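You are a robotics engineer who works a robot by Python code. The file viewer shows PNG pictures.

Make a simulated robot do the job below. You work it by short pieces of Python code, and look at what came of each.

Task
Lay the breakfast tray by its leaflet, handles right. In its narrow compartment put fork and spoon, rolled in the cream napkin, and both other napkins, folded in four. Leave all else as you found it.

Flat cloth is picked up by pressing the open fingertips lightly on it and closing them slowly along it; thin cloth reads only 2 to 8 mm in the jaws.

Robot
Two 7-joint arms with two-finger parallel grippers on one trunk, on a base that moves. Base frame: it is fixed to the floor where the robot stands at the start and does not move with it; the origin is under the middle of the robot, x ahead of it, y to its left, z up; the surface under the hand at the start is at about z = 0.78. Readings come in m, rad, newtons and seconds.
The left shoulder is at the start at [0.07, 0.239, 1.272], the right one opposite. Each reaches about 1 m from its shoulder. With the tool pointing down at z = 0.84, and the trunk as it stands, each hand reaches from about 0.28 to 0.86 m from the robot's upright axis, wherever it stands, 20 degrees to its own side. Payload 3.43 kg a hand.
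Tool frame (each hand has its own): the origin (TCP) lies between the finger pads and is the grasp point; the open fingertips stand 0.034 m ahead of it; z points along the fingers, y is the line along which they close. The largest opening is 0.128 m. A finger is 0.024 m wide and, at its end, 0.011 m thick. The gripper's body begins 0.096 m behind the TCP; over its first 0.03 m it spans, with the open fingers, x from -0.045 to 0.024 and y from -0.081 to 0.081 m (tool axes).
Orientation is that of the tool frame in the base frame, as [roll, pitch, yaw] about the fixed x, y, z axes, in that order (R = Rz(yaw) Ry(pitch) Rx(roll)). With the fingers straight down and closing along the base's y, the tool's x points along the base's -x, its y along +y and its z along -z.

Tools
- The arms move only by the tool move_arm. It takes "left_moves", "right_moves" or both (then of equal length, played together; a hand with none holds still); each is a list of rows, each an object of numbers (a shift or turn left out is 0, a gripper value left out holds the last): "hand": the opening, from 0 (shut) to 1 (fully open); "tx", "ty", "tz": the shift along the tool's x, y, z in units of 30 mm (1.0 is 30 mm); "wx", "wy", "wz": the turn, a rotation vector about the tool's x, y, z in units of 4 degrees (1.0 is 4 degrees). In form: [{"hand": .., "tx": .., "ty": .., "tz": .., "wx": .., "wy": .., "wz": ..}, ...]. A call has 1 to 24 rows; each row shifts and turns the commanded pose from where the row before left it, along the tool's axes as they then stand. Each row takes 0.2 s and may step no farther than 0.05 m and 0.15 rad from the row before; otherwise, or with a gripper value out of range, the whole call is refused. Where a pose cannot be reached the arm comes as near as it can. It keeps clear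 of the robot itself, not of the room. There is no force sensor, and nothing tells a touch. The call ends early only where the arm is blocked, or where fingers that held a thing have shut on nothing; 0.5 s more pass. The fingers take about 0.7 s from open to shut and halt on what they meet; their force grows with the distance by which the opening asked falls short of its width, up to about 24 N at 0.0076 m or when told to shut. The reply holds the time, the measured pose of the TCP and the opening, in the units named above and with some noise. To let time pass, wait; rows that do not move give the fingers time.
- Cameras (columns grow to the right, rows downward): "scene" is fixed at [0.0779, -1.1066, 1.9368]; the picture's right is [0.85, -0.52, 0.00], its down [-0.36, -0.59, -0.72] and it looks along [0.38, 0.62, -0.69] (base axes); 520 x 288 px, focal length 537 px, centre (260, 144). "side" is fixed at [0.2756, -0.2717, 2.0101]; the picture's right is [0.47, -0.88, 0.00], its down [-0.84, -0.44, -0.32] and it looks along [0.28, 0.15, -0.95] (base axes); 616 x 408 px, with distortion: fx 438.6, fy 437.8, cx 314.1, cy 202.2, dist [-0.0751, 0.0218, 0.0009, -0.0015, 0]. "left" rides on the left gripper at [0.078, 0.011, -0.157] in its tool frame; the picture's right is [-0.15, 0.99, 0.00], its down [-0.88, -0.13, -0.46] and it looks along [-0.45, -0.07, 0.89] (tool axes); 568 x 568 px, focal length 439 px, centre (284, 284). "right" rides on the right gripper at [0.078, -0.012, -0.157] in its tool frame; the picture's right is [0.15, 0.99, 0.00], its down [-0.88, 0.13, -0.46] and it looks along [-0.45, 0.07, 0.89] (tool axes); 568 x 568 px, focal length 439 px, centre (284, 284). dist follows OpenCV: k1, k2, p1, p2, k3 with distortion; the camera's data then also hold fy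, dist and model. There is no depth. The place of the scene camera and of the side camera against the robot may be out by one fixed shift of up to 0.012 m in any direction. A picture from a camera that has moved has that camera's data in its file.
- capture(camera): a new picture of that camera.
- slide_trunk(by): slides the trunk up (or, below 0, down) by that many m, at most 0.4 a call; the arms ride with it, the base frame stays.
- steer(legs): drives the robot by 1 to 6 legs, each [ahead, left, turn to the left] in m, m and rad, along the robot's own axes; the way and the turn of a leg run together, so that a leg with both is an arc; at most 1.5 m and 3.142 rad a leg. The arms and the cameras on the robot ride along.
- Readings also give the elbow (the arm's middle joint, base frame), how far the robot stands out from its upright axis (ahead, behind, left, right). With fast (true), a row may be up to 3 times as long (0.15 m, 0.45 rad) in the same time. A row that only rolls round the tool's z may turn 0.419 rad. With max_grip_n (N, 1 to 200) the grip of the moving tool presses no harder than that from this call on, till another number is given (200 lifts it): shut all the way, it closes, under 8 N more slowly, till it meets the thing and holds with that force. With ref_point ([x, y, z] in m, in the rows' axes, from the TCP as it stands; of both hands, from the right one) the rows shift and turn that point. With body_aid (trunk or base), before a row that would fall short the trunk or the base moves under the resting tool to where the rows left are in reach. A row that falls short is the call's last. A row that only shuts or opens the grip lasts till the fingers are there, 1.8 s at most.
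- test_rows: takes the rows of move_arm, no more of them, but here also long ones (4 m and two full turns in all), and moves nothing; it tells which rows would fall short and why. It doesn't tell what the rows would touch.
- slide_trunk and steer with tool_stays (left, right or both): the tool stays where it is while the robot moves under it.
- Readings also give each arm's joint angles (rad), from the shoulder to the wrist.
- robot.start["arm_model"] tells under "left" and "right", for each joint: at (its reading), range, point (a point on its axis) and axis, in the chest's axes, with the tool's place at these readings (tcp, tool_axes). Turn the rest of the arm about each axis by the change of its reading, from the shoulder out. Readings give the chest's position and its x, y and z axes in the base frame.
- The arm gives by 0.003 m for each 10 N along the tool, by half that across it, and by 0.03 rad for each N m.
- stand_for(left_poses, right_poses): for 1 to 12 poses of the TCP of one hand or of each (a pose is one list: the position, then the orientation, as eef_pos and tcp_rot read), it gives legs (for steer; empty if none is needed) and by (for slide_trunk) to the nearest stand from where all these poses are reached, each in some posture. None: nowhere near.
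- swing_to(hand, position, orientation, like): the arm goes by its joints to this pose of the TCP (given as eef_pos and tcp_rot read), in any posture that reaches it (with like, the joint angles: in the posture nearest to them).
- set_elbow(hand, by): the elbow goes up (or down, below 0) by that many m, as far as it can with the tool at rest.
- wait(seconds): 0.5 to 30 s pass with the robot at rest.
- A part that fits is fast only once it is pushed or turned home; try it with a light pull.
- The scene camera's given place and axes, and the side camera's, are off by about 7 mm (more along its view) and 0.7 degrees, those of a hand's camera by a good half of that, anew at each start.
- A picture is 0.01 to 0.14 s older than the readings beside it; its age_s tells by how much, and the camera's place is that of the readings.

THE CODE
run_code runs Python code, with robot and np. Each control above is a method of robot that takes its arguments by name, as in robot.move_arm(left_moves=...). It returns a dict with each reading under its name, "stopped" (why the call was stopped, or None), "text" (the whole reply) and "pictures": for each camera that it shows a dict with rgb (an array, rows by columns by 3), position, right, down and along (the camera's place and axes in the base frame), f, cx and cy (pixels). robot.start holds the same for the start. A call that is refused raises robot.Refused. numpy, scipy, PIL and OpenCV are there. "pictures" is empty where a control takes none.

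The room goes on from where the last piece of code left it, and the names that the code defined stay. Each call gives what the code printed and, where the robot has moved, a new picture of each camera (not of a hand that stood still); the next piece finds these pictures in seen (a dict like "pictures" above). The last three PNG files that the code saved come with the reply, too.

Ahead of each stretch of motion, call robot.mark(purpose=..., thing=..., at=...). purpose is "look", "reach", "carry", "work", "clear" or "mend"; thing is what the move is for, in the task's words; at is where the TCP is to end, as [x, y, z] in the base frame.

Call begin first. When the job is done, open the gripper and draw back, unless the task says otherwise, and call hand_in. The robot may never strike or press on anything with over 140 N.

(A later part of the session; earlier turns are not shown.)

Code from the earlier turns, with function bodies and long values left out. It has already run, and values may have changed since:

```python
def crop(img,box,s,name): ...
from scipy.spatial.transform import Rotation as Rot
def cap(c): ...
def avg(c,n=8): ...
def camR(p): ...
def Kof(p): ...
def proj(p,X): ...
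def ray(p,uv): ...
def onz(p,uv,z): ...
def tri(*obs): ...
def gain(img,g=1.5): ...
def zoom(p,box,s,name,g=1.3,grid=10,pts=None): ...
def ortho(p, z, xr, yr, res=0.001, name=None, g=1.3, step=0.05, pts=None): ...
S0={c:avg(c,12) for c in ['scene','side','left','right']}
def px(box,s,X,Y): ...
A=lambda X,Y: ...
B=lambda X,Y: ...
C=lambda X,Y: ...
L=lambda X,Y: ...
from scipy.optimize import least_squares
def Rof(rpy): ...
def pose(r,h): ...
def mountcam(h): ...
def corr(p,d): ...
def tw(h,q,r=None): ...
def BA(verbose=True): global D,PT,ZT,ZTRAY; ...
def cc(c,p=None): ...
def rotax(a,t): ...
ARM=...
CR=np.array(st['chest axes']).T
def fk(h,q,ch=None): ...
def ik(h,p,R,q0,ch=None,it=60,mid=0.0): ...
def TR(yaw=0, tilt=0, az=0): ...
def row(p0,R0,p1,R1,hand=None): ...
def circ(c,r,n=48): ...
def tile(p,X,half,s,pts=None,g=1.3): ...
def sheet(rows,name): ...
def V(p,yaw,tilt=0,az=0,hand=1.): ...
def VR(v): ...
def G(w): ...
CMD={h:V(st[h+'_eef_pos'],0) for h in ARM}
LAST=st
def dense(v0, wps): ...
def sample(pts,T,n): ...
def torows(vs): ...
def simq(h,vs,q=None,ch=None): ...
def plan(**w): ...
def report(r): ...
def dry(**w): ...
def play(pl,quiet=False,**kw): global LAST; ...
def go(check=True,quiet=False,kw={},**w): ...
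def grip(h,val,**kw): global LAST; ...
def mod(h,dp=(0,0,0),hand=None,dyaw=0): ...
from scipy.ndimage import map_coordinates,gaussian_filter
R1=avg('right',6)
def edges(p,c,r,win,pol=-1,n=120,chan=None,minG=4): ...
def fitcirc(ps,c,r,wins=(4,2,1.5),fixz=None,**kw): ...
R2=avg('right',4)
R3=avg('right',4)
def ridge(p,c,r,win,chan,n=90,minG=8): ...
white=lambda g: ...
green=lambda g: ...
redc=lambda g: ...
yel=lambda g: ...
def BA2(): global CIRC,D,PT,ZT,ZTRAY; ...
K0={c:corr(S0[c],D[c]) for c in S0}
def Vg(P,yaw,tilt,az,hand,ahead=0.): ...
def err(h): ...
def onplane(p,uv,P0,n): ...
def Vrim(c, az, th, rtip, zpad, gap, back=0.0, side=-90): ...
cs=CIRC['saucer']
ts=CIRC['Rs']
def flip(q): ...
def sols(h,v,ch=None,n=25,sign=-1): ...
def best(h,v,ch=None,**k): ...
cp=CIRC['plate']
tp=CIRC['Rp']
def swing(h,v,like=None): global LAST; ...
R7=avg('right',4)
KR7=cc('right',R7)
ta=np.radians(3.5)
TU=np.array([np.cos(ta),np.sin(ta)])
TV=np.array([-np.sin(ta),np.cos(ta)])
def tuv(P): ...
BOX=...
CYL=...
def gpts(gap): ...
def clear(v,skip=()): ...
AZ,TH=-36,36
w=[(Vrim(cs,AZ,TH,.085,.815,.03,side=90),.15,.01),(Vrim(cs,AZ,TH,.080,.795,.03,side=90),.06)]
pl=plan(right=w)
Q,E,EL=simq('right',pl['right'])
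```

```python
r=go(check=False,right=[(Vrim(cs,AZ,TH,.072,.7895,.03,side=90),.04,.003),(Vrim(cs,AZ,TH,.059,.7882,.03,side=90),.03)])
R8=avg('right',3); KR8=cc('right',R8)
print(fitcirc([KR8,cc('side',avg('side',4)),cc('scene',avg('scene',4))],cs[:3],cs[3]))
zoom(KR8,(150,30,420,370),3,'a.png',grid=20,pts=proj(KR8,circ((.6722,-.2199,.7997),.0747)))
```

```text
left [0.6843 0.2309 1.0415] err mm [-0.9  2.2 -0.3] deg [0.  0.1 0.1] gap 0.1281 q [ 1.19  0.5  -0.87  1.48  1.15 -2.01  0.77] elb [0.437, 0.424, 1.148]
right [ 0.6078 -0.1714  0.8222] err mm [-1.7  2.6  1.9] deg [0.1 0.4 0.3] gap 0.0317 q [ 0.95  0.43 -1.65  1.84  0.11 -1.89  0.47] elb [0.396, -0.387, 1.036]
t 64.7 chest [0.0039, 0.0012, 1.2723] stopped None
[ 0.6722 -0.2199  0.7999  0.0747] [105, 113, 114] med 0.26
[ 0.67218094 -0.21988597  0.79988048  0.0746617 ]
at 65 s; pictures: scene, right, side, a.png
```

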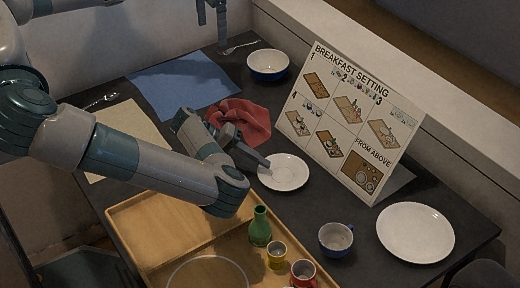

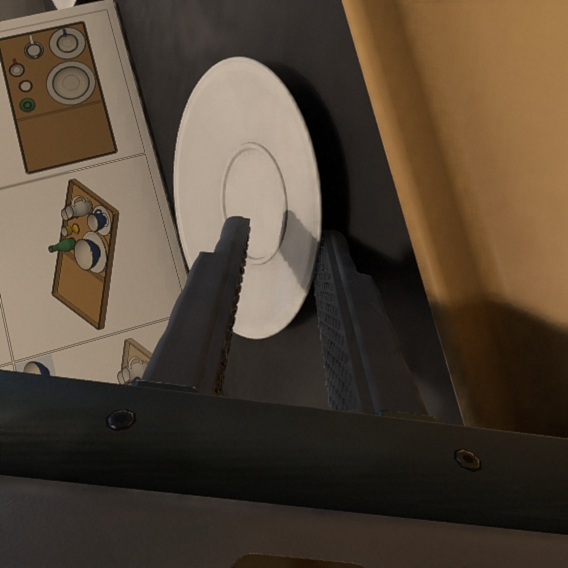

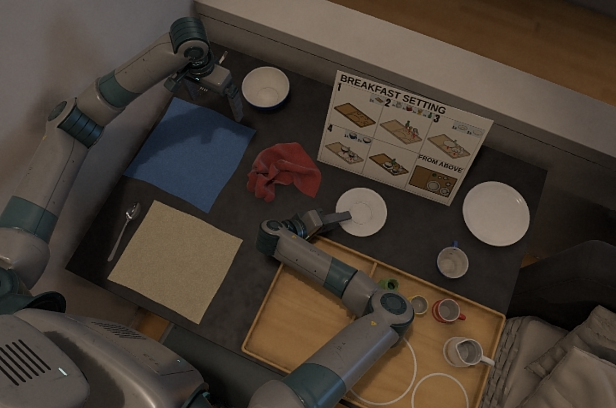

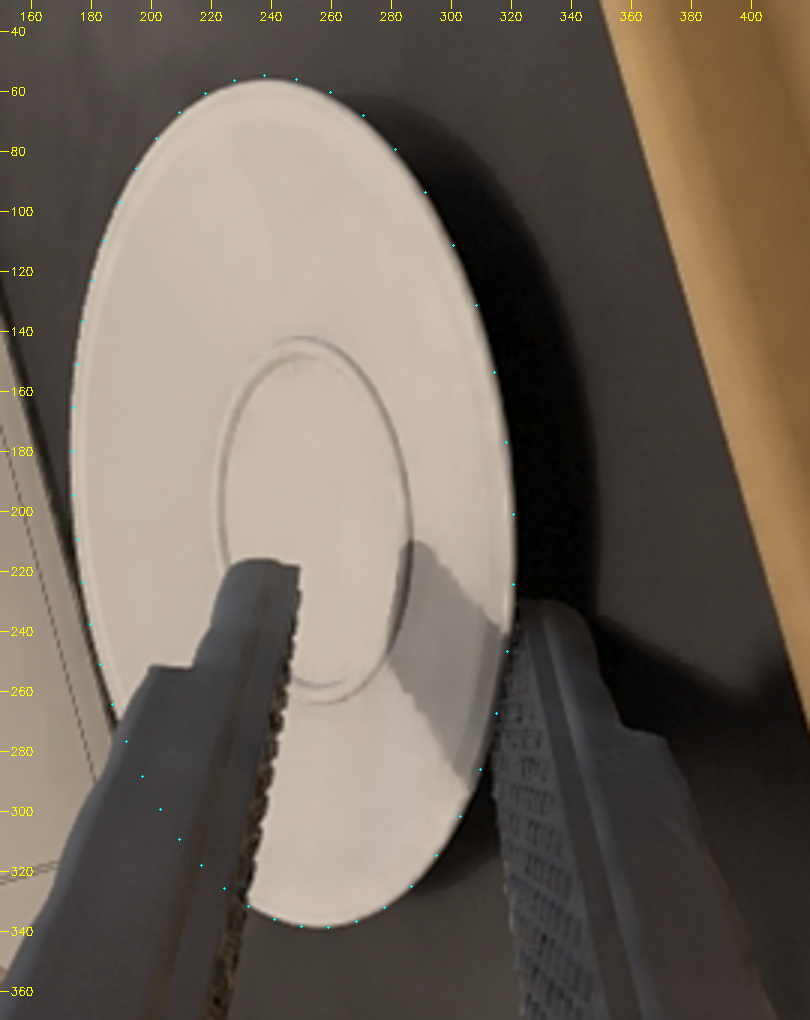

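```python
r=go(check=False,right=[(Vrim(cs,AZ,TH,.055,.7900,.03,side=90),.03)])
R8=avg('right',2); KR8=cc('right',R8)
print(fitcirc([KR8,cc('side',avg('side',4)),cc('scene',avg('scene',4))],cs[:3],cs[3]))
r=go(check=False,right=[(mod('right',hand=0),.04)])
r=grip('right',0); report(r)
R9=avg('right',3); KR9=cc('right',R9)
zoom(KR9,(120,30,420,370),3,'a.png',grid=20)
```

```text
left [0.6852 0.23   1.0414] err mm [ 0.   1.3 -0.4] deg [0.  0.1 0. ] gap 0.1281 q [ 1.19  0.5  -0.87  1.49  1.15 -2.02  0.77] elb [0.438, 0.424, 1.148]
right [ 0.612  -0.1758  0.8224] err mm [-0.8  0.6  0.3] deg [0.1 0.4 0.2] gap 0.0321 q [ 0.95  0.44 -1.65  1.83  0.11 -1.88  0.46] elb [0.396, -0.39, 1.037]
t 65.3 chest [0.0053, 0.0005, 1.2721] stopped None
[ 0.6754 -0.2226  0.8     0.0746] [104, 114, 114] med 0.26
[ 0.6754382  -0.22261303  0.80004325  0.07461933]
left [0.6849 0.2304 1.0415] err mm [-0.3  1.7 -0.3] deg [0.  0.1 0.1] gap 0.1281 q [ 1.19  0.5  -0.87  1.49  1.15 -2.02  0.77] elb [0.437, 0.424, 1.148]
right [ 0.6131 -0.1758  0.8237] err mm [0.3 0.6 1.6] deg [-0.6 -0.6  0.2] gap 0.0034 q [ 0.95  0.43 -1.66  1.83  0.09 -1.89  0.46] elb [0.397, -0.388, 1.037]
t 66.6 chest [0.0053, 0.0006, 1.2723] stopped None
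gap 0.0034 None
left [0.6849 0.2304 1.0414] err mm [-0.3  1.7 -0.4] deg [0.  0.1 0. ] gap 0.1281 q [ 1.19  0.5  -0.87  1.49  1.15 -2.02  0.77] elb [0.437, 0.424, 1.148]
right [ 0.6133 -0.1757  0.8238] err mm [0.5 0.7 1.7] deg [-0.7 -0.6  0.1] gap 0.0034 q [ 0.95  0.43 -1.66  1.83  0.09 -1.89  0.46] elb [0.397, -0.388, 1.037]
t 66.9 chest [0.0052, 0.0007, 1.2722] stopped None
at 67 s; pictures: scene, right, side, a.png
```

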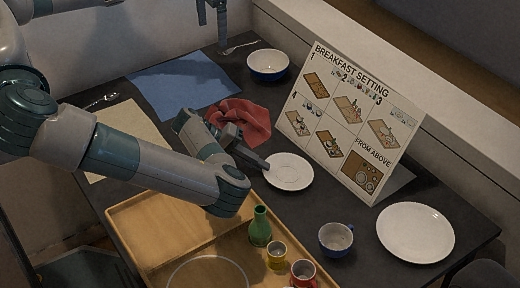

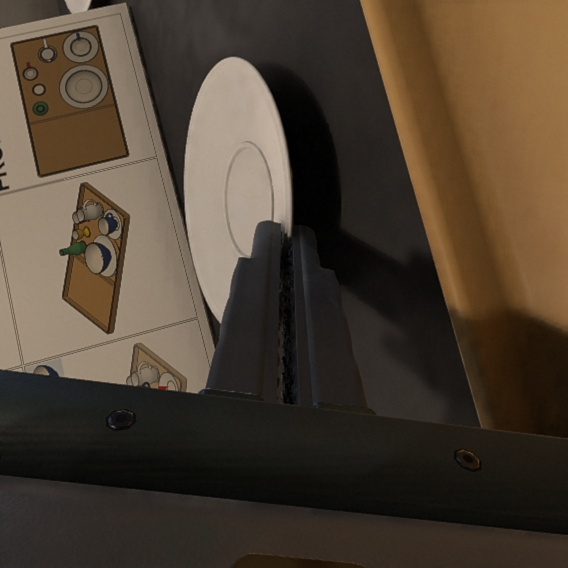

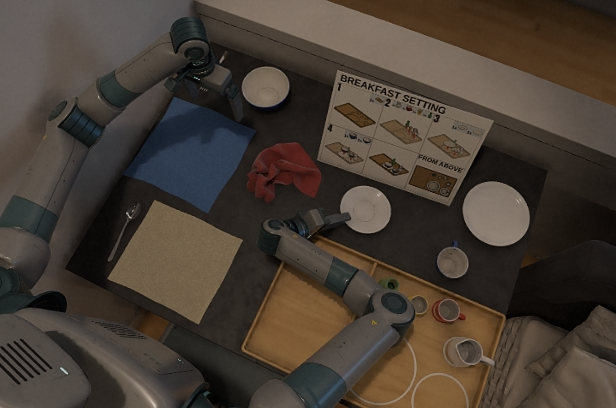

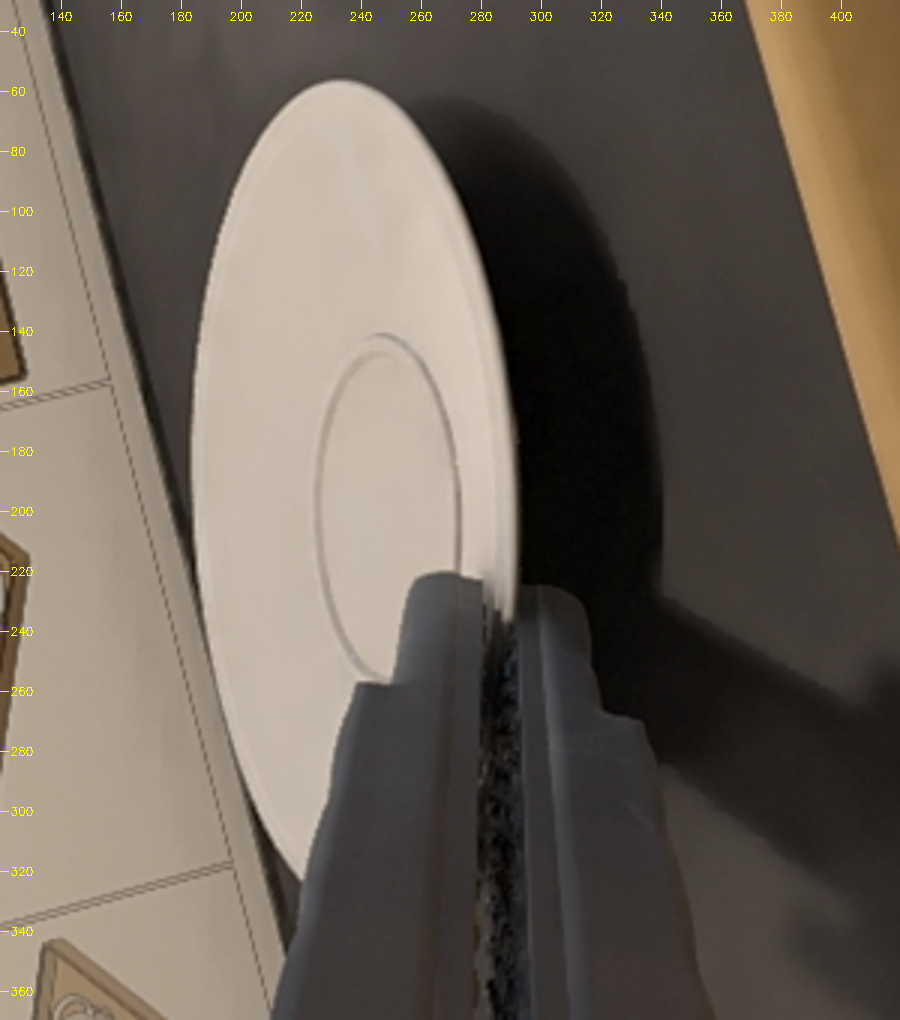

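```python
def circ3(x,n=120):
    R=Rot.from_rotvec([x[4],x[5],0]).as_matrix(); return x[:3]+circ((0,0,0),x[3],n)@R.T
def edges3(p,P3,win,pol=-1,minG=6):
    g=gaussian_filter(p['rgb'].astype(float).mean(2),.6); P=proj(p,P3); T=np.roll(P,-1,0)-np.roll(P,1,0); N=np.c_[T[:,1],-T[:,0]]; N/=np.linalg.norm(N,axis=1,keepdims=True)
    N*=np.sign(((P-P.mean(0))*N).sum(1))[:,None]; s=np.arange(-win,win+.01,.25); out=[]
    for q,nn in zip(P,N):
        if not(3<q[0]<g.shape[1]-3 and 3<q[1]<g.shape[0]-3): continue
        v=map_coordinates(g,[q[1]+s*nn[1],q[0]+s*nn[0]],order=1); d=pol*np.gradient(v,s); i=np.argmax(d)
        if d[i]>minG and 1<i<len(s)-2: out.append(q+s[i]*nn)
    return np.array(out).reshape(-1,2)
def fit3(ps,x0,wins=(7,4,2,1.5),r=None):
    x=np.array(x0,float); r=r or x[3]
    for w in wins:
        E=[edges3(p,circ3(x),w*(3 if p['rgb'].shape[0]>500 else 1)) for p in ps]
        def f(x):
            n=Rot.from_rotvec([x[4],x[5],0]).as_matrix()[:,2]; o=[(x[3]-r)*2e4]; 
            for p,e in zip(ps,E):
                if len(e):
                    Q=proj(p,circ3(x,90)); dd=np.linalg.norm(e[:,None]-Q[None],axis=2); i=dd.argmin(1); T=Q[(i+1)%90]-Q[i-1]; T/=np.linalg.norm(T,axis=1,keepdims=True)
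                    o+=list(T[:,0]*(e-Q[i])[:,1]-T[:,1]*(e-Q[i])[:,0])
            return np.array(o)
        s=least_squares(f,x,loss='cauchy',f_scale=.6,x_scale=[.01]*4+[.1,.1]); x=s.x
    n=Rot.from_rotvec([x[4],x[5],0]).as_matrix()[:,2]
    print(x.round(4),[len(e) for e in E],'med',np.median(np.abs(s.fun)).round(2),'tilt',np.degrees(np.arccos(n[2])).round(1),'toward',np.degrees(np.arctan2(n[1],n[0])).round(0)); return x
def look(h): return [cc(h,avg(h,2)),cc('side',avg('side',3)),cc('scene',avg('scene',3))]
def tiltv(t,az): a=np.radians(az); return np.radians(t)*np.array([-np.sin(a),np.cos(a)])
def inhand(h,x):
    p,R=pose(LAST,h); n=Rot.from_rotvec([x[4],x[5],0]).as_matrix()[:,2]; return R.T@(x[:3]-p),R.T@n
x=fit3(look('right'),np.r_[.683,-.228,.804,.0747,tiltv(6,AZ)]); print(inhand('right',x))
robot.mark(purpose='carry',thing='saucer',at=[.27,-.56,.83])
r=go(right=[(mod('right',(0,0,.02)),.05),(V(CMD['right'][:3]+[-.005,0,.06],AZ+90+4,90-TH+2,AZ+4,0),.1)])
ps=look('right'); x=fit3(ps,np.r_[x[:3]+[-.003,0,.055],.0747,tiltv(8,AZ)]); IH=inhand('right',x); print(IH)
sheet([[tile(p,x[:3],hf,450/hf/2,circ3(x,40)) for p,hf in zip(ps,(150,45,45))]],'a.png')
```

```text
[ 0.6842 -0.2277  0.8031  0.0747  0.0557  0.0976] [96, 115, 115] med 0.25 tilt 6.4 toward -30.0
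(array([ 0.00047766, -0.03357386,  0.08385885]), array([-0.00912077, -0.8773206 , -0.47981807]))
left [0.6852 0.2301 1.0414] err mm [ 0.   1.4 -0.4] deg [0.1 0.1 0.1] gap 0.1281 q [ 1.19  0.5  -0.87  1.49  1.15 -2.02  0.77] elb [0.437, 0.424, 1.147]
right [ 0.6078 -0.1758  0.8821] err mm [ 0.   0.6 -0. ] deg [ 0.2  0.5 -0.2] gap 0.0023 q [ 1.03  0.47 -1.65  1.99  0.13 -1.96  0.41] elb [0.408, -0.405, 1.065]
t 68.4 chest [0.0058, 0.0003, 1.2715] stopped None
[ 0.6807 -0.2228  0.8536  0.0747  0.122   0.216 ] [92, 114, 115] med 0.25 tilt 14.2 toward -29.0
(array([ 0.00080917, -0.02561478,  0.08763124]), array([-0.00983831, -0.93779062, -0.34706189]))
at 68 s; pictures: scene, right, side, a.png
```

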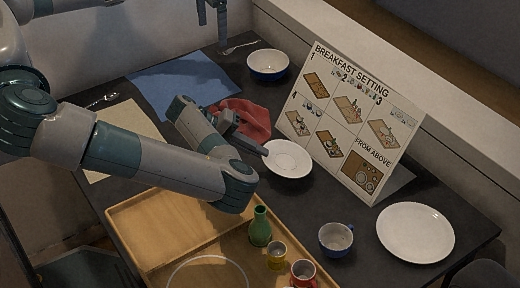

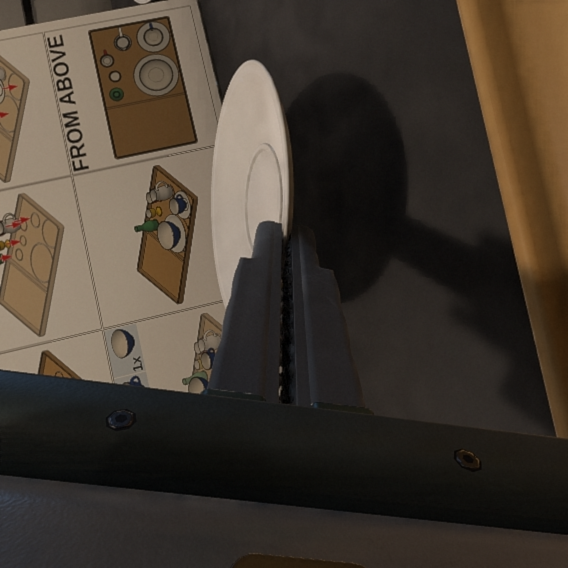

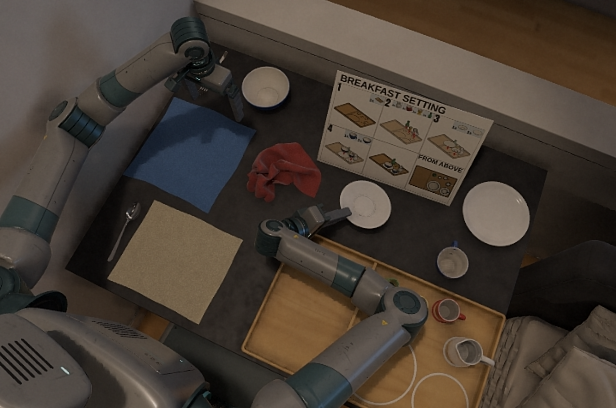

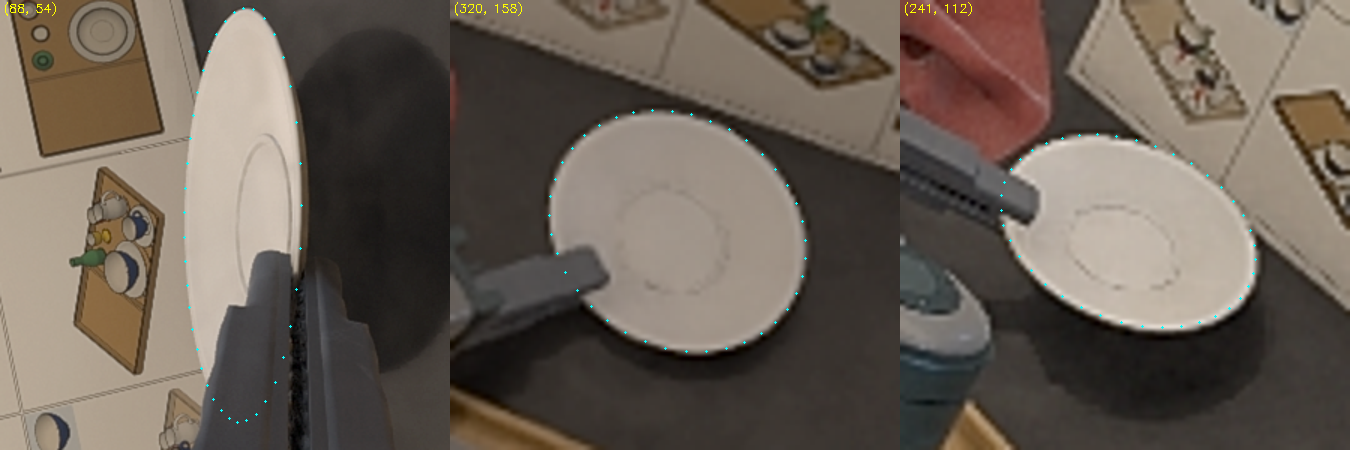

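```python
def Vobj(c,az,th,ih,hand=0,side=90):
    v=V(c,az+side,90-th,az,hand); v[:3]-=VR(v)@ih[0]; return v
def objclear(v,ih,r,h,skip=()):
    R=VR(v); c=v[:3]+R@ih[0]; n=R@ih[1]; a=np.cross(n,[1,0,0]); a/=np.linalg.norm(a); b=np.cross(n,a); t=np.linspace(0,6.283,60)
    W=np.vstack([c-n*dz+rr*(np.outer(np.cos(t),a)+np.outer(np.sin(t),b)) for rr,dz in[(r,.002),(.75*r,h*.55),(.5*r,h),(.2*r,h)]]); U=tuv(W); o={}
    for i,(ur,vr,z) in enumerate(BOX):
        d=np.c_[np.maximum(ur[0]-U[:,0],U[:,0]-ur[1]),np.maximum(vr[0]-U[:,1],U[:,1]-vr[1]),W[:,2]-z]; o['rim%d'%i]=(np.linalg.norm(np.maximum(d,0),axis=1)+np.minimum(d.max(1),0)).min()
    for k,(x,y,r_,z) in CYL.items():
        if k in skip: continue
        d=np.c_[np.hypot(W[:,0]-x,W[:,1]-y)-r_,W[:,2]-z]; o[k]=(np.linalg.norm(np.maximum(d,0),axis=1)+np.minimum(d.max(1),0)).min()
    k=min(o,key=o.get); return k,round(float(o[k])*1e3)
def show(h,w,ih=None,r=0,hh=0,skip=(),ch=None,step=1):
    vs=plan(**{h:w})[h]; Q,E,EL=simq(h,vs,ch=ch)
    for v,q,e,el in list(zip(vs,Q,E,EL))[::step]:
        print(v[:3].round(2),q.round(1),round(e,3),'elb',el.round(2),clear(v,skip)[:2],objclear(v,ih,r,hh,skip) if ih is not None else '')
w=[(Vobj((.62,-.26,.95),-25,33,IH),.18,.04),(Vobj((.46,-.44,.945),-35,31,IH),.2,.06),(Vobj((.31,-.58,.88),-62,30,IH),.2,.04),(Vobj((.304,-.632,.84),-72,30,IH),.12)]
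show('right',w,IH,.075,.0215); dry(right=w)
```

```text
[ 0.61 -0.18  0.88] [ 1.   0.5 -1.7  2.   0.1 -2.   0.4] 0.0 elb [ 0.41 -0.41  1.06] ('rim0', 72.5) ('rim0', 76)
[ 0.59 -0.19  0.91] [ 1.1  0.5 -1.7  2.1  0.2 -2.   0.4] 0.0 elb [ 0.41 -0.43  1.09] ('rim0', 86.1) ('rim0', 86)
[ 0.57 -0.2   0.94] [ 1.3  0.5 -1.9  2.2  0.3 -2.   0.6] 0.0 elb [ 0.44 -0.43  1.16] ('rim0', 103.8) ('rim0', 98)
[ 0.55 -0.22  0.96] [ 1.4  0.6 -2.   2.3  0.4 -2.   0.7] 0.0 elb [ 0.44 -0.44  1.2 ] ('rim0', 126.1) ('vneck', 92)
[ 0.52 -0.24  0.97] [ 1.5  0.6 -2.2  2.4  0.4 -2.   0.9] 0.0 elb [ 0.45 -0.44  1.24] ('vneck', 116.8) ('vneck', 71)
[ 0.5  -0.27  0.97] [ 1.6  0.5 -2.4  2.5  0.4 -2.   1. ] 0.008 elb [ 0.45 -0.44  1.26] ('vneck', 86.5) ('vneck', 47)
[ 0.47 -0.3   0.97] [ 1.6  0.5 -2.5  2.5  0.4 -2.   1.1] 0.028 elb [ 0.45 -0.43  1.27] ('vneck', 64.3) ('vneck', 27)
[ 0.44 -0.33  0.97] [ 1.6  0.6 -2.5  2.5  0.4 -2.   1.2] 0.047 elb [ 0.45 -0.45  1.26] ('vneck', 58.0) ('vneck', 22)
[ 0.42 -0.36  0.97] [ 1.6  0.7 -2.5  2.5  0.3 -2.   1.1] 0.063 elb [ 0.41 -0.5   1.24] ('vneck', 62.5) ('vneck', 19)
[ 0.39 -0.39  0.96] [ 1.5  0.8 -2.5  2.5  0.1 -2.   1. ] 0.072 elb [ 0.37 -0.55  1.22] ('vneck', 78.8) ('vneck', 23)
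[ 0.36 -0.41  0.95] [ 1.4  1.  -2.5  2.5  0.  -2.   1. ] 0.074 elb [ 0.32 -0.58  1.2 ] ('vneck', 105.9) ('vneck', 34)
[ 0.34 -0.44  0.94] [-0.   1.  -0.9  2.5 -0.5 -2.   0.2] 0.063 elb [ 0.09 -0.59  1.03] ('rim4', 131.3) ('spout', 18)
[ 0.31 -0.46  0.92] [-0.2  1.  -0.7  2.5 -0.5 -2.   0.3] 0.053 elb [ 0.05 -0.59  1.03] ('rim1', 112.9) ('jug', 7)
[ 0.29 -0.49  0.91] [-0.4  1.  -0.6  2.5 -0.5 -2.   0.3] 0.039 elb [ 0.01 -0.6   1.04] ('rim1', 95.0) ('jug', 13)
[ 0.27 -0.51  0.89] [-0.5  1.  -0.5  2.5 -0.5 -2.   0.3] 0.019 elb [-0.01 -0.6   1.05] ('rim1', 77.1) ('jug', 20)
[ 0.27 -0.53  0.88] [-0.5  1.  -0.4  2.5 -0.4 -2.   0.4] 0.0 elb [-0.02 -0.6   1.05] ('rim1', 61.0) ('jug', 22)
[ 0.28 -0.55  0.86] [-0.5  1.  -0.4  2.4 -0.4 -2.   0.4] 0.0 elb [-0.01 -0.59  1.05] ('rim1', 46.2) ('rim2', 18)
right rows 16 ik err 0.0742 qend [-0.49  1.   -0.36  2.41 -0.37 -1.97  0.4 ] elbow [-0.01 -0.59  1.05] elb y -0.6 -0.41 z 1.03
right hand would fall short: row 6, 7, 8, 9, 10, 13 (row 6: joint 4, 6 at its end (1 is at the shoulder); short by 0.041 m and 0.035 rad; another posture of the arm reaches the last pose; with body_aid the robot looks for a place from which the rows are in reach)
at 68 s; pictures: scene, side
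```

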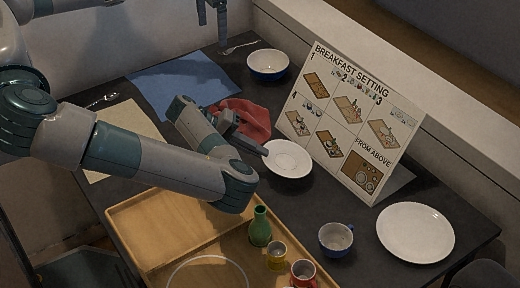

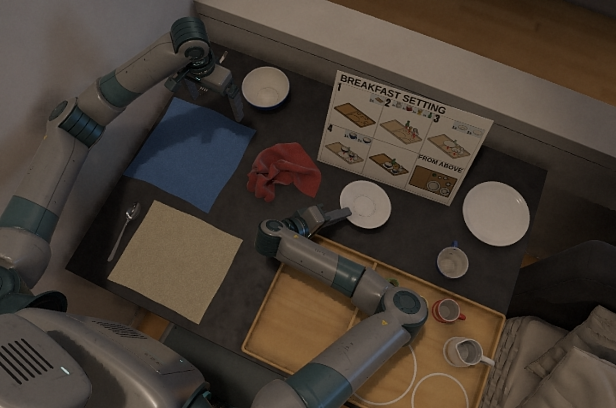

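```python
sv=CMD['right'].copy(); dz=.12
CMD['right']=sv+np.array([0,0,dz,0,0,0,0])
w=[(Vobj((.47,-.41,.955),-20,33,IH),.2,.08),(Vobj((.325,-.53,.915),-50,31,IH),.2,.05),(Vobj((.304,-.630,.845),-72,30,IH),.12),(Vobj((.304,-.632,.813),-72,30,IH),.12)]
show('right',w,IH,.075,.0215,ch=np.array(LAST['chest position'])+[0,0,dz]); CMD['right']=sv
```

```text
[ 0.61 -0.18  1.  ] [ 1.   0.5 -1.7  2.   0.1 -2.   0.4] 0.0 elb [ 0.41 -0.41  1.18] ('rim0', 178.5) ('vneck', 166)
[ 0.58 -0.2   1.  ] [ 1.   0.6 -1.7  2.1  0.1 -2.   0.4] 0.0 elb [ 0.39 -0.44  1.19] ('rim0', 167.3) ('vneck', 132)
[ 0.55 -0.23  1.  ] [ 1.   0.6 -1.7  2.2  0.  -2.   0.4] 0.0 elb [ 0.37 -0.47  1.19] ('vneck', 143.9) ('vneck', 102)
[ 0.52 -0.26  0.99] [ 1.   0.7 -1.8  2.3 -0.  -1.9  0.4] 0.0 elb [ 0.35 -0.5   1.19] ('vneck', 112.7) ('vneck', 78)
[ 0.49 -0.28  0.99] [ 0.9  0.8 -1.8  2.4 -0.1 -1.9  0.5] 0.0 elb [ 0.32 -0.53  1.2 ] ('vneck', 87.2) ('vneck', 56)
[ 0.46 -0.31  0.99] [ 0.9  0.9 -1.9  2.4 -0.2 -1.9  0.5] 0.0 elb [ 0.3  -0.56  1.21] ('vneck', 72.2) ('vneck', 39)
[ 0.43 -0.34  0.99] [ 0.9  1.  -2.   2.5 -0.3 -1.8  0.5] 0.0 elb [ 0.26 -0.58  1.22] ('vneck', 71.0) ('vneck', 33)
[ 0.4  -0.36  0.98] [ 0.9  1.1 -2.   2.5 -0.4 -1.8  0.5] 0.0 elb [ 0.23 -0.6   1.23] ('vneck', 79.4) ('vneck', 24)
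[ 0.37 -0.39  0.97] [ 0.8  1.1 -2.   2.5 -0.4 -1.8  0.6] 0.0 elb [ 0.21 -0.61  1.24] ('vneck', 98.4) ('vneck', 25)
[ 0.34 -0.41  0.96] [ 0.7  1.1 -2.   2.5 -0.5 -1.9  0.7] 0.0 elb [ 0.2  -0.62  1.23] ('vneck', 125.5) ('vneck', 36)
[ 0.31 -0.43  0.95] [ 0.7  1.1 -2.   2.5 -0.4 -2.   0.8] 0.0 elb [ 0.19 -0.61  1.22] ('rim1', 144.3) ('spout', 41)
[ 0.29 -0.45  0.94] [ 0.3  1.2 -1.7  2.4 -0.5 -2.   0.8] 0.0 elb [ 0.13 -0.62  1.2 ] ('rim1', 128.8) ('jug', 30)
[ 0.27 -0.48  0.92] [ 0.2  1.2 -1.5  2.4 -0.4 -2.   0.8] 0.0 elb [ 0.11 -0.62  1.2 ] ('rim1', 109.7) ('jug', 24)
[ 0.27 -0.5   0.91] [ 0.2  1.2 -1.5  2.3 -0.3 -2.   0.9] 0.0 elb [ 0.11 -0.62  1.19] ('rim1', 93.8) ('jug', 21)
[ 0.27 -0.52  0.89] [ 0.2  1.1 -1.4  2.2 -0.3 -2.   0.9] 0.0 elb [ 0.12 -0.61  1.19] ('rim1', 78.4) ('jug', 19)
[ 0.28 -0.53  0.88] [ 0.2  1.1 -1.4  2.1 -0.2 -1.9  1. ] 0.0 elb [ 0.12 -0.61  1.19] ('rim1', 61.7) ('jug', 21)
[ 0.28 -0.55  0.86] [ 0.2  1.1 -1.4  2.1 -0.2 -1.9  1. ] 0.0 elb [ 0.12 -0.61  1.18] ('rim1', 43.0) ('rim2', 16)
[ 0.28 -0.55  0.83] [ 0.2  1.1 -1.4  2.  -0.2 -1.9  1. ] 0.0 elb [ 0.12 -0.6   1.16] ('rim1', 20.5) ('rim2', 6)
at 68 s; pictures: none, as the robot has not moved
```

```python
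def trunk(by,**kw):
    global LAST
    r=robot.slide_trunk(by=by,**kw); LAST=r
    for h in ARM:
        if kw.get('tool_stays') not in(h,'both'): CMD[h][2]+=by
    report(r); return r
r=trunk(.13)
w=[(Vobj((.47,-.41,.957),-20,33,IH),.2,.08),(Vobj((.322,-.53,.915),-50,31,IH),.2,.05),(Vobj((.303,-.628,.85),-72,30,IH),.12,.01),(Vobj((.3045,-.632,.828),-72,30,IH),.07)]
r=go(right=w)
ps=[cc('right',avg('right',2)),cc('side',avg('side',3))]
p,R=pose(LAST,'right'); x=fit3(ps,np.r_[p+R@IH[0],.0747,tiltv(10,-72)],wins=(3,2,1.5)); IH=inhand('right',x); print(IH)
sheet([[tile(p,x[:3],hf,450/hf/2,np.vstack([circ3(x,40),circ(ts[:3],ts[3],24)])) for p,hf in zip(ps,(150,45))]],'a.png')
```

```text
left [0.6858 0.2302 1.1705] err mm [ 0.6  1.5 -1.3] deg [0.1 0.2 0.1] gap 0.1281 q [ 1.19  0.5  -0.87  1.49  1.16 -2.02  0.77] elb [0.437, 0.424, 1.277]
right [ 0.6078 -0.1755  1.0111] err mm [ 0.   0.9 -1. ] deg [-0.   0.1 -0.1] gap 0.0023 q [ 1.03  0.47 -1.66  1.99  0.12 -1.96  0.41] elb [0.408, -0.405, 1.195]
t 70.6 chest [0.0069, 0.0004, 1.4021] stopped None
left [0.6854 0.2285 1.1717] err mm [ 0.2 -0.2 -0.1] deg [0.1 0.1 0. ] gap 0.1281 q [ 1.19  0.5  -0.87  1.48  1.15 -2.01  0.77] elb [0.438, 0.423, 1.278]
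right [ 0.2778 -0.5478  0.8492] err mm [-0.1 -0.4 -0.4] deg [ 0.1  0.1 -0.1] gap 0.0023 q [ 0.29  1.09 -1.53  2.02 -0.12 -1.9   1.09] elb [0.136, -0.603, 1.183]
t 74.6 chest [0.0047, -0.0014, 1.4017] stopped None
[ 0.3045 -0.6321  0.8274  0.0741  0.1631  0.0623] [93, 52] med 0.24 tilt 10.0 toward -69.0
(array([ 0.00047723, -0.02545253,  0.08744729]), array([-0.00713261, -0.93907745, -0.3436316 ]))
at 75 s; pictures: scene, right, left, side, a.png
```

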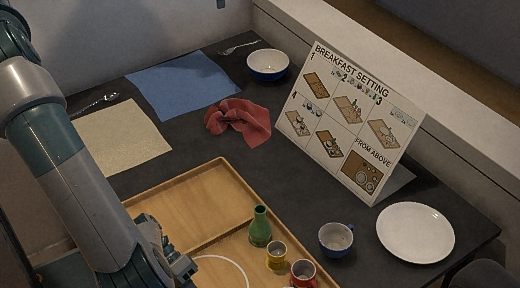

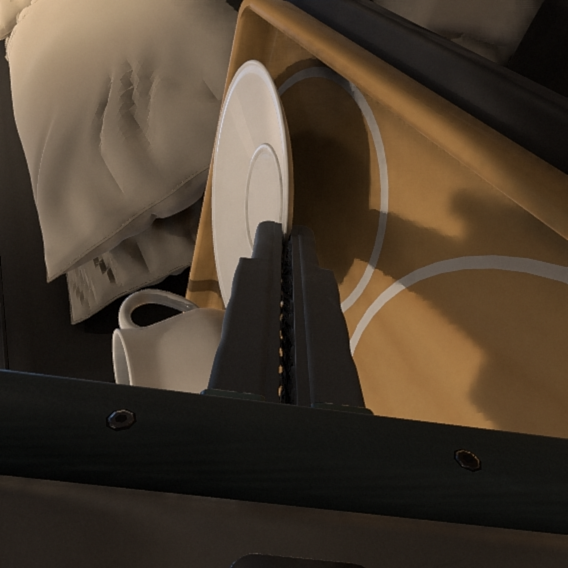

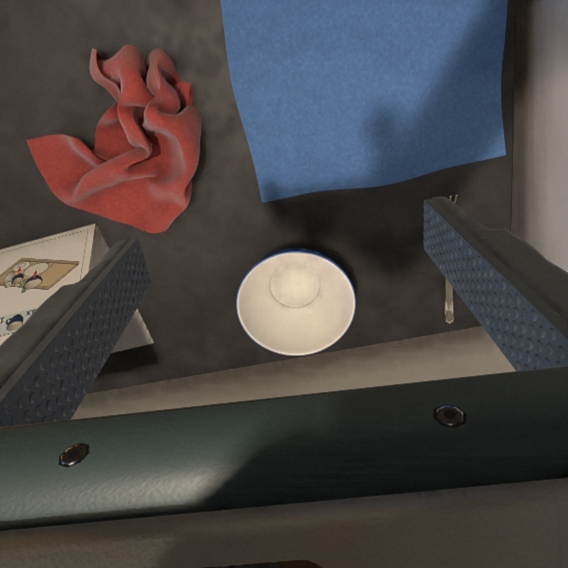

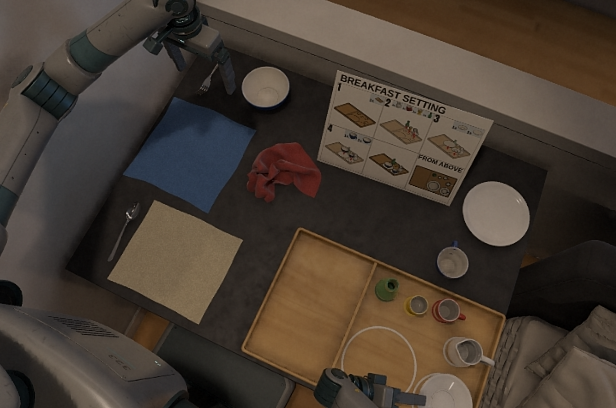

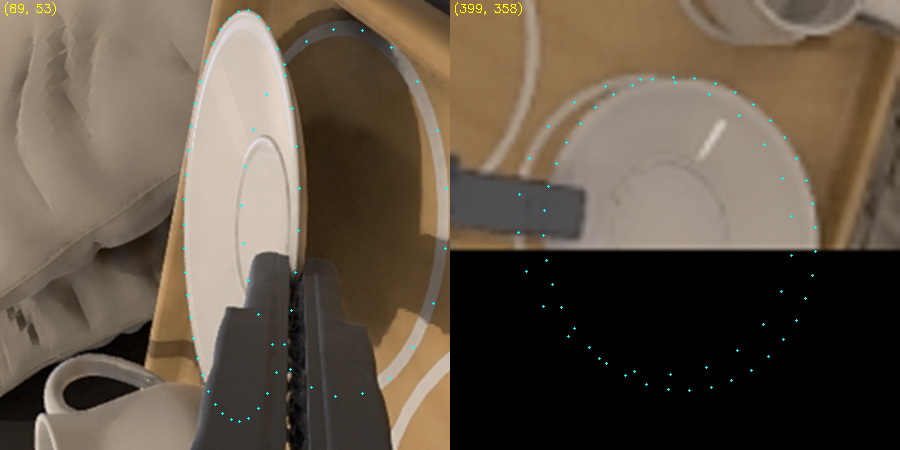

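```python
L1=avg('left',6); SD4=avg('side',8); SC4=avg('scene',8)
r=go(check=False,right=[(Vobj((.304,-.6337,.8118),-72,30,IH),.035)])
v=CMD['right']; R=VR(v); tip=v[:3]+R@[0,.0012,.034]; print(tip,np.hypot(*(tip-ts[:3])[:2]))
cT=(.303,-.6302)
robot.mark(purpose='clear',thing='saucer',at=[.26,-.5,.87])
r=go(check=False,right=[(Vrim(cT,-72,30,.057,tip[2]-.002,.016,side=90),.02),(Vrim(cT,-72,30,.0605,.7968,.02,side=90),.02)])
ps=[cc('right',avg('right',2)),cc('side',avg('side',3))]
x=fit3(ps,np.r_[.303,-.631,.8065,.0747,tiltv(0,-72)],wins=(3,2,1.5))
```

```text
left [0.6853 0.2285 1.1717] err mm [ 0.1 -0.2 -0.1] deg [0.1 0.1 0. ] gap 0.1281 q [ 1.19  0.5  -0.87  1.48  1.15 -2.01  0.77] elb [0.438, 0.423, 1.278]
right [ 0.277  -0.55    0.8337] err mm [-0.1 -0.6  0.2] deg [-0.1  0.1 -0.1] gap 0.0023 q [ 0.27  1.06 -1.53  1.96 -0.13 -1.88  1.1 ] elb [0.135, -0.598, 1.175]
t 75.6 chest [0.0046, -0.0013, 1.4017] stopped None
[ 0.28603245 -0.57685722  0.81544188] 0.05670120118388589
left [0.6854 0.2287 1.1716] err mm [ 0.2  0.  -0.2] deg [0.1 0.1 0. ] gap 0.1281 q [ 1.19  0.5  -0.87  1.48  1.15 -2.01  0.77] elb [0.438, 0.423, 1.278]
right [ 0.2772 -0.5495  0.8226] err mm [ 0.4 -0.1  0.1] deg [ 0.   0.2 -0.1] gap 0.0199 q [ 0.29  1.05 -1.56  1.93 -0.12 -1.86  1.12] elb [0.139, -0.594, 1.17]
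t 77.6 chest [0.0047, -0.001, 1.4015] stopped None
[ 0.3029 -0.6324  0.8068  0.074  -0.0093 -0.0025] [102, 49] med 0.23 tilt 0.6 toward 105.0
at 78 s; pictures: scene, right, side
```

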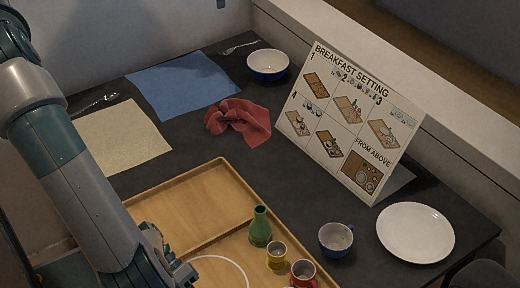

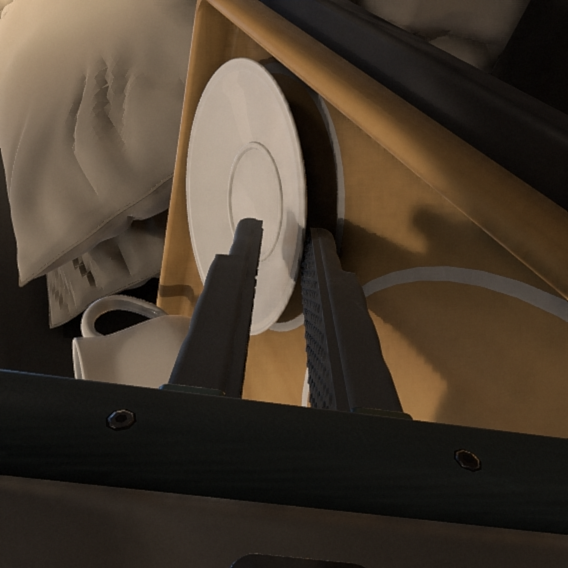

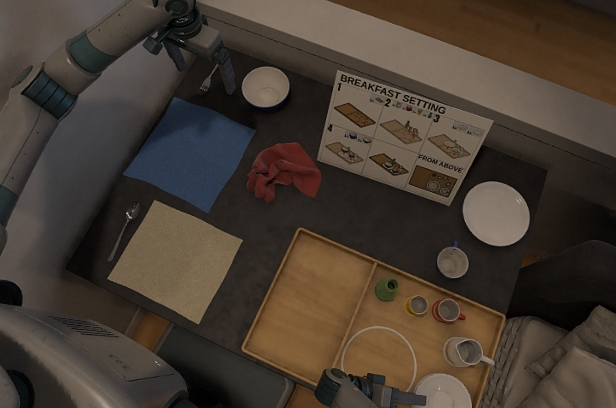

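```python
CYL['saucer']=(.303,-.632,.0747,.807)
IHp=(np.array([0,-.036,.110]),np.array([0,-.92,-.39]))
out=[(Vrim(cT,-72,30,.082,.802,.022,side=90),.05,.008),(Vrim(cT,-66,32,.11,.86,.03,side=90),.17,.03)]
for az in(5,10,14):
    print(az,[clear(Vrim(cp,az,th,rt,z,g,side=90)) for th,rt,z,g in[(28,.106,.793,.03),(28,.088,.789,.004),(32,.088,.789,.004)]])
for az in(45,50,55,60,65):
    print(az,[clear(Vrim(tp,az,th,rt,z,g,side=90)) for th,rt,z,g in[(30,.088,.7968,.02),(30,.106,.802,.02),(35,.106,.802,.02)]])
for dy,dz in[(0,-.1),(-.12,0),(-.12,-.1)]:
    ch=np.array(LAST['chest position'])+[0,dy,dz]; print(dy,dz)
    q0=best('right',Vrim(cp,10,30,.088,.789,.03,side=90),ch,n=6); print(q0)
    q,_=ik('right',Vrim(cp,10,30,.088,.789,.03,side=90)[:3],VR(Vrim(cp,10,30,.088,.789,.03,side=90)),[.8,.9,-1.3,1.2,0,-.5,0],ch)
    vs=sample(*dense(Vrim(cp,10,30,.088,.789,.0,side=90),[(Vobj((.82,-.56,.94),12,30,IHp),.2,.05),(Vobj((.36,-.45,.95),52,30,IHp),.2,.04),(Vobj((.315,-.448,.81),55,32,IHp),.2)]),24)
    Q,E,EL=simq('right',vs,q,ch); print(np.c_[Q,E*1e3,EL].round(2)[::3])
```

```text
5 [('bcup', 4.5, 'zf', 0.7848, 'zb', 0.8108), ('bcup', -2.3, 'zf', 0.7808, 'zb', 0.7953), ('bcup', -1.3, 'zf', 0.7813, 'zb', 0.8053)]
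10 [('jug', 6.8, 'zf', 0.7848, 'zb', 0.8108), ('jug', -0.4, 'zf', 0.7808, 'zb', 0.7953), ('bcup', 16.4, 'zf', 0.7813, 'zb', 0.8053)]
14 [('jug', 13.4, 'zf', 0.7848, 'zb', 0.8108), ('jug', 5.2, 'zf', 0.7808, 'zb', 0.7953), ('rim0', 19.0, 'zf', 0.7813, 'zb', 0.8053)]
45 [('rim1', -4.1, 'zf', 0.7889, 'zb', 0.815), ('rim1', -3.1, 'zf', 0.7941, 'zb', 0.8202), ('rim1', -1.1, 'zf', 0.7947, 'zb', 0.8323)]
50 [('rim1', -0.6, 'zf', 0.7889, 'zb', 0.815), ('rim1', 0.5, 'zf', 0.7941, 'zb', 0.8202), ('rim1', 2.6, 'zf', 0.7947, 'zb', 0.8323)]
55 [('rim1', 3.4, 'zf', 0.7889, 'zb', 0.815), ('rim1', 1.1, 'zf', 0.7941, 'zb', 0.8202), ('rim1', 5.3, 'zf', 0.7947, 'zb', 0.8323)]
60 [('saucer', -0.4, 'zf', 0.7889, 'zb', 0.815), ('saucer', 0.7, 'zf', 0.7941, 'zb', 0.8202), ('saucer', 2.2, 'zf', 0.7947, 'zb', 0.8323)]
65 [('saucer', -2.2, 'zf', 0.7889, 'zb', 0.815), ('saucer', -3.7, 'zf', 0.7941, 'zb', 0.8202), ('saucer', -3.6, 'zf', 0.7947, 'zb', 0.8323)]
0 -0.1
(array([ 0.46,  0.79, -0.38,  0.93,  1.73, -0.46, -2.56]), np.float64(0.44), array([ 0.24, -0.53,  1.04]))
[[ 0.7   0.95 -1.16  0.91 -0.18  0.23 -0.15  0.    0.26 -0.57  1.1 ]
 [ 0.89  1.16 -1.4   1.23 -0.19  0.1   0.02  0.05  0.23 -0.62  1.18]
 [ 1.24  1.33 -1.77  1.48 -0.23  0.07  0.14  0.09  0.19 -0.65  1.25]
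 [ 1.2   1.5  -1.76  1.65 -0.24  0.19  0.04  0.05  0.13 -0.66  1.27]
 [ 1.14  1.65 -1.77  1.76 -0.12  0.34 -0.21  0.02  0.07 -0.67  1.3 ]
 [ 1.16  1.79 -1.86  1.83 -0.07  0.52 -0.41  0.01  0.01 -0.66  1.32]
 [ 1.17  1.9  -1.96  1.86 -0.08  0.71 -0.58  0.   -0.04 -0.65  1.33]
 [ 1.25  1.88 -2.21  1.78 -0.02  0.82 -0.83  0.01 -0.04 -0.65  1.32]
 [ 1.28  1.68 -2.55  1.62  0.32  0.87 -1.23  0.03  0.04 -0.67  1.28]]
-0.12 0
(array([ 0.37,  0.5 , -0.18,  0.91,  1.43, -0.39, -2.58]), np.float64(0.42), array([ 0.24, -0.56,  1.06]))
[[ 0.5   0.69 -0.82  0.88 -0.6   0.12 -0.04  0.01  0.25 -0.61  1.11]
 [ 0.65  0.96 -1.21  1.28 -0.46 -0.12  0.15  0.04  0.25 -0.69  1.19]
 [ 0.83  1.16 -1.45  1.58 -0.32 -0.21  0.11  0.01  0.22 -0.74  1.27]
 [ 0.64  1.3  -1.33  1.76 -0.46 -0.13  0.15  0.08  0.16 -0.76  1.29]
 [-0.08  1.37 -0.63  1.89 -0.76  0.02  0.26  0.02  0.09 -0.78  1.3 ]
 [-0.79  1.27  0.08  1.97 -0.75  0.23  0.05  0.07  0.   -0.77  1.29]
 [-1.06  1.09  0.35  2.01 -0.78  0.48 -0.12  0.02 -0.08 -0.74  1.28]
 [-1.01  0.96  0.27  1.9  -0.8   0.66 -0.3   0.   -0.11 -0.72  1.25]
 [-0.83  0.87  0.09  1.69 -0.85  0.75 -0.44  0.   -0.11 -0.69  1.19]]
-0.12 -0.1
(array([ 0.71,  0.95, -1.2 ,  1.27,  0.03, -0.13, -0.34]), np.float64(1.24), array([ 0.26, -0.69,  1.1 ]))
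[[ 0.7   0.95 -1.23  1.26 -0.24 -0.12 -0.05  0.    0.26 -0.69  1.1 ]
 [ 0.93  1.12 -1.48  1.53 -0.06 -0.24 -0.08  0.02  0.25 -0.73  1.18]
 [ 1.19  1.27 -1.7   1.76  0.14 -0.27 -0.22  0.04  0.21 -0.76  1.24]
 [ 1.24  1.44 -1.81  1.94  0.17 -0.17 -0.35  0.06  0.15 -0.78  1.27]
 [ 1.12  1.6  -1.76  2.07  0.62 -0.03 -0.94  0.19  0.09 -0.79  1.29]
 [ 0.72  1.73 -1.52  2.15  0.54  0.17 -1.    0.    0.05 -0.79  1.33]
 [ 0.68  1.84 -1.66  2.2   0.46  0.39 -1.13  0.    0.02 -0.78  1.37]
 [ 0.7   1.79 -1.89  2.12  0.49  0.52 -1.36  0.01  0.02 -0.78  1.34]
 [ 0.72  1.61 -2.08  1.95  0.67  0.61 -1.62  0.    0.07 -0.79  1.28]]
at 78 s; pictures: none, as the robot has not moved
```

```python
def toV(p,R,ref):
    z=R[:,2]; tilt=np.degrees(np.arccos(np.clip(-z[2],-1,1))); az=np.degrees(np.arctan2(z[1],z[0]))
    a=np.radians(az); R0=rotax((np.sin(a),-np.cos(a),0),-np.radians(tilt))@R; yaw=np.degrees(np.arctan2(-R0[1,0],-R0[0,0]))
    yaw+=360*np.round((ref[3]-yaw)/360); return V(p,yaw,tilt,az,ref[6])
def sync(h): CMD[h]=toV(*pose(LAST,h),CMD[h])
def steer(legs,**kw):
    global LAST,CR
    r=robot.steer(legs=legs,**kw); LAST=r; CR=np.array(r['chest axes']).T
    for h in ARM: sync(h)
    report(r); print(r['robot x, y, heading'],r['stands out']); return r
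w=out+[(V((.30,-.44,.93),45,56,-45,G(.03)),.2,.04),(V((.43,-.40,.975),85,56,-5,G(.03)),.2)]
show('right',w,step=2)
r=go(right=w)
robot.mark(purpose='reach',thing='plate',at=[.75,-.60,.82])
r=steer([[0,-.13,0]])
```

```text
[ 0.28 -0.55  0.82] [ 0.3  1.  -1.6  1.9 -0.1 -1.9  1.1] 0.0 elb [ 0.14 -0.59  1.17] ('saucer', -5.6) 
[ 0.27 -0.53  0.83] [ 0.3  1.  -1.6  2.  -0.1 -1.9  1.1] 0.0 elb [ 0.14 -0.59  1.16] ('rim1', 16.7) 
[ 0.26 -0.5   0.89] [ 0.3  1.1 -1.6  2.2 -0.2 -2.   1. ] 0.0 elb [ 0.13 -0.61  1.2 ] ('rim1', 60.7) 
[ 0.3  -0.45  0.93] [ 0.4  1.1 -1.7  2.4 -0.4 -1.9  0.8] 0.0 elb [ 0.14 -0.61  1.2 ] ('rim1', 114.7) 
[ 0.35 -0.42  0.95] [ 0.5  1.2 -1.7  2.4 -0.4 -1.7  0.6] 0.0 elb [ 0.15 -0.63  1.24] ('vneck', 116.0) 
[ 0.4  -0.41  0.97] [ 0.6  1.3 -1.7  2.4 -0.5 -1.3  0.4] 0.0 elb [ 0.15 -0.64  1.28] ('vneck', 74.1) 
left [0.6854 0.2285 1.1716] err mm [ 0.2 -0.2 -0.2] deg [0.1 0.1 0. ] gap 0.1281 q [ 1.19  0.5  -0.87  1.48  1.15 -2.01  0.77] elb [0.438, 0.423, 1.278]
right [ 0.4295 -0.4002  0.975 ] err mm [-0.5 -0.2  0. ] deg [-0.3  0.  -0.2] gap 0.0296 q [ 0.62  1.34 -1.7   2.35 -0.53 -1.18  0.35] elb [0.142, -0.649, 1.294]
t 80.4 chest [0.0049, -0.0013, 1.402] stopped None
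left [0.6853 0.0998 1.1722] err mm [0. 0. 0.] deg [ 0.  0. -0.] gap 0.1281 q [ 1.19  0.5  -0.87  1.48  1.15 -2.01  0.77] elb [0.438, 0.297, 1.278]
right [ 0.4294 -0.5284  0.9738] err mm [0. 0. 0.] deg [-0.  0.  0.] gap 0.0296 q [ 0.62  1.34 -1.7   2.35 -0.53 -1.16  0.35] elb [0.141, -0.776, 1.295]
t 82.2 chest [0.0046, -0.1298, 1.402] stopped None
[0.0032, -0.1227, -0.001] [0.74, 0.3, 0.51, 0.73]
at 82 s; pictures: scene, right, left, side
```

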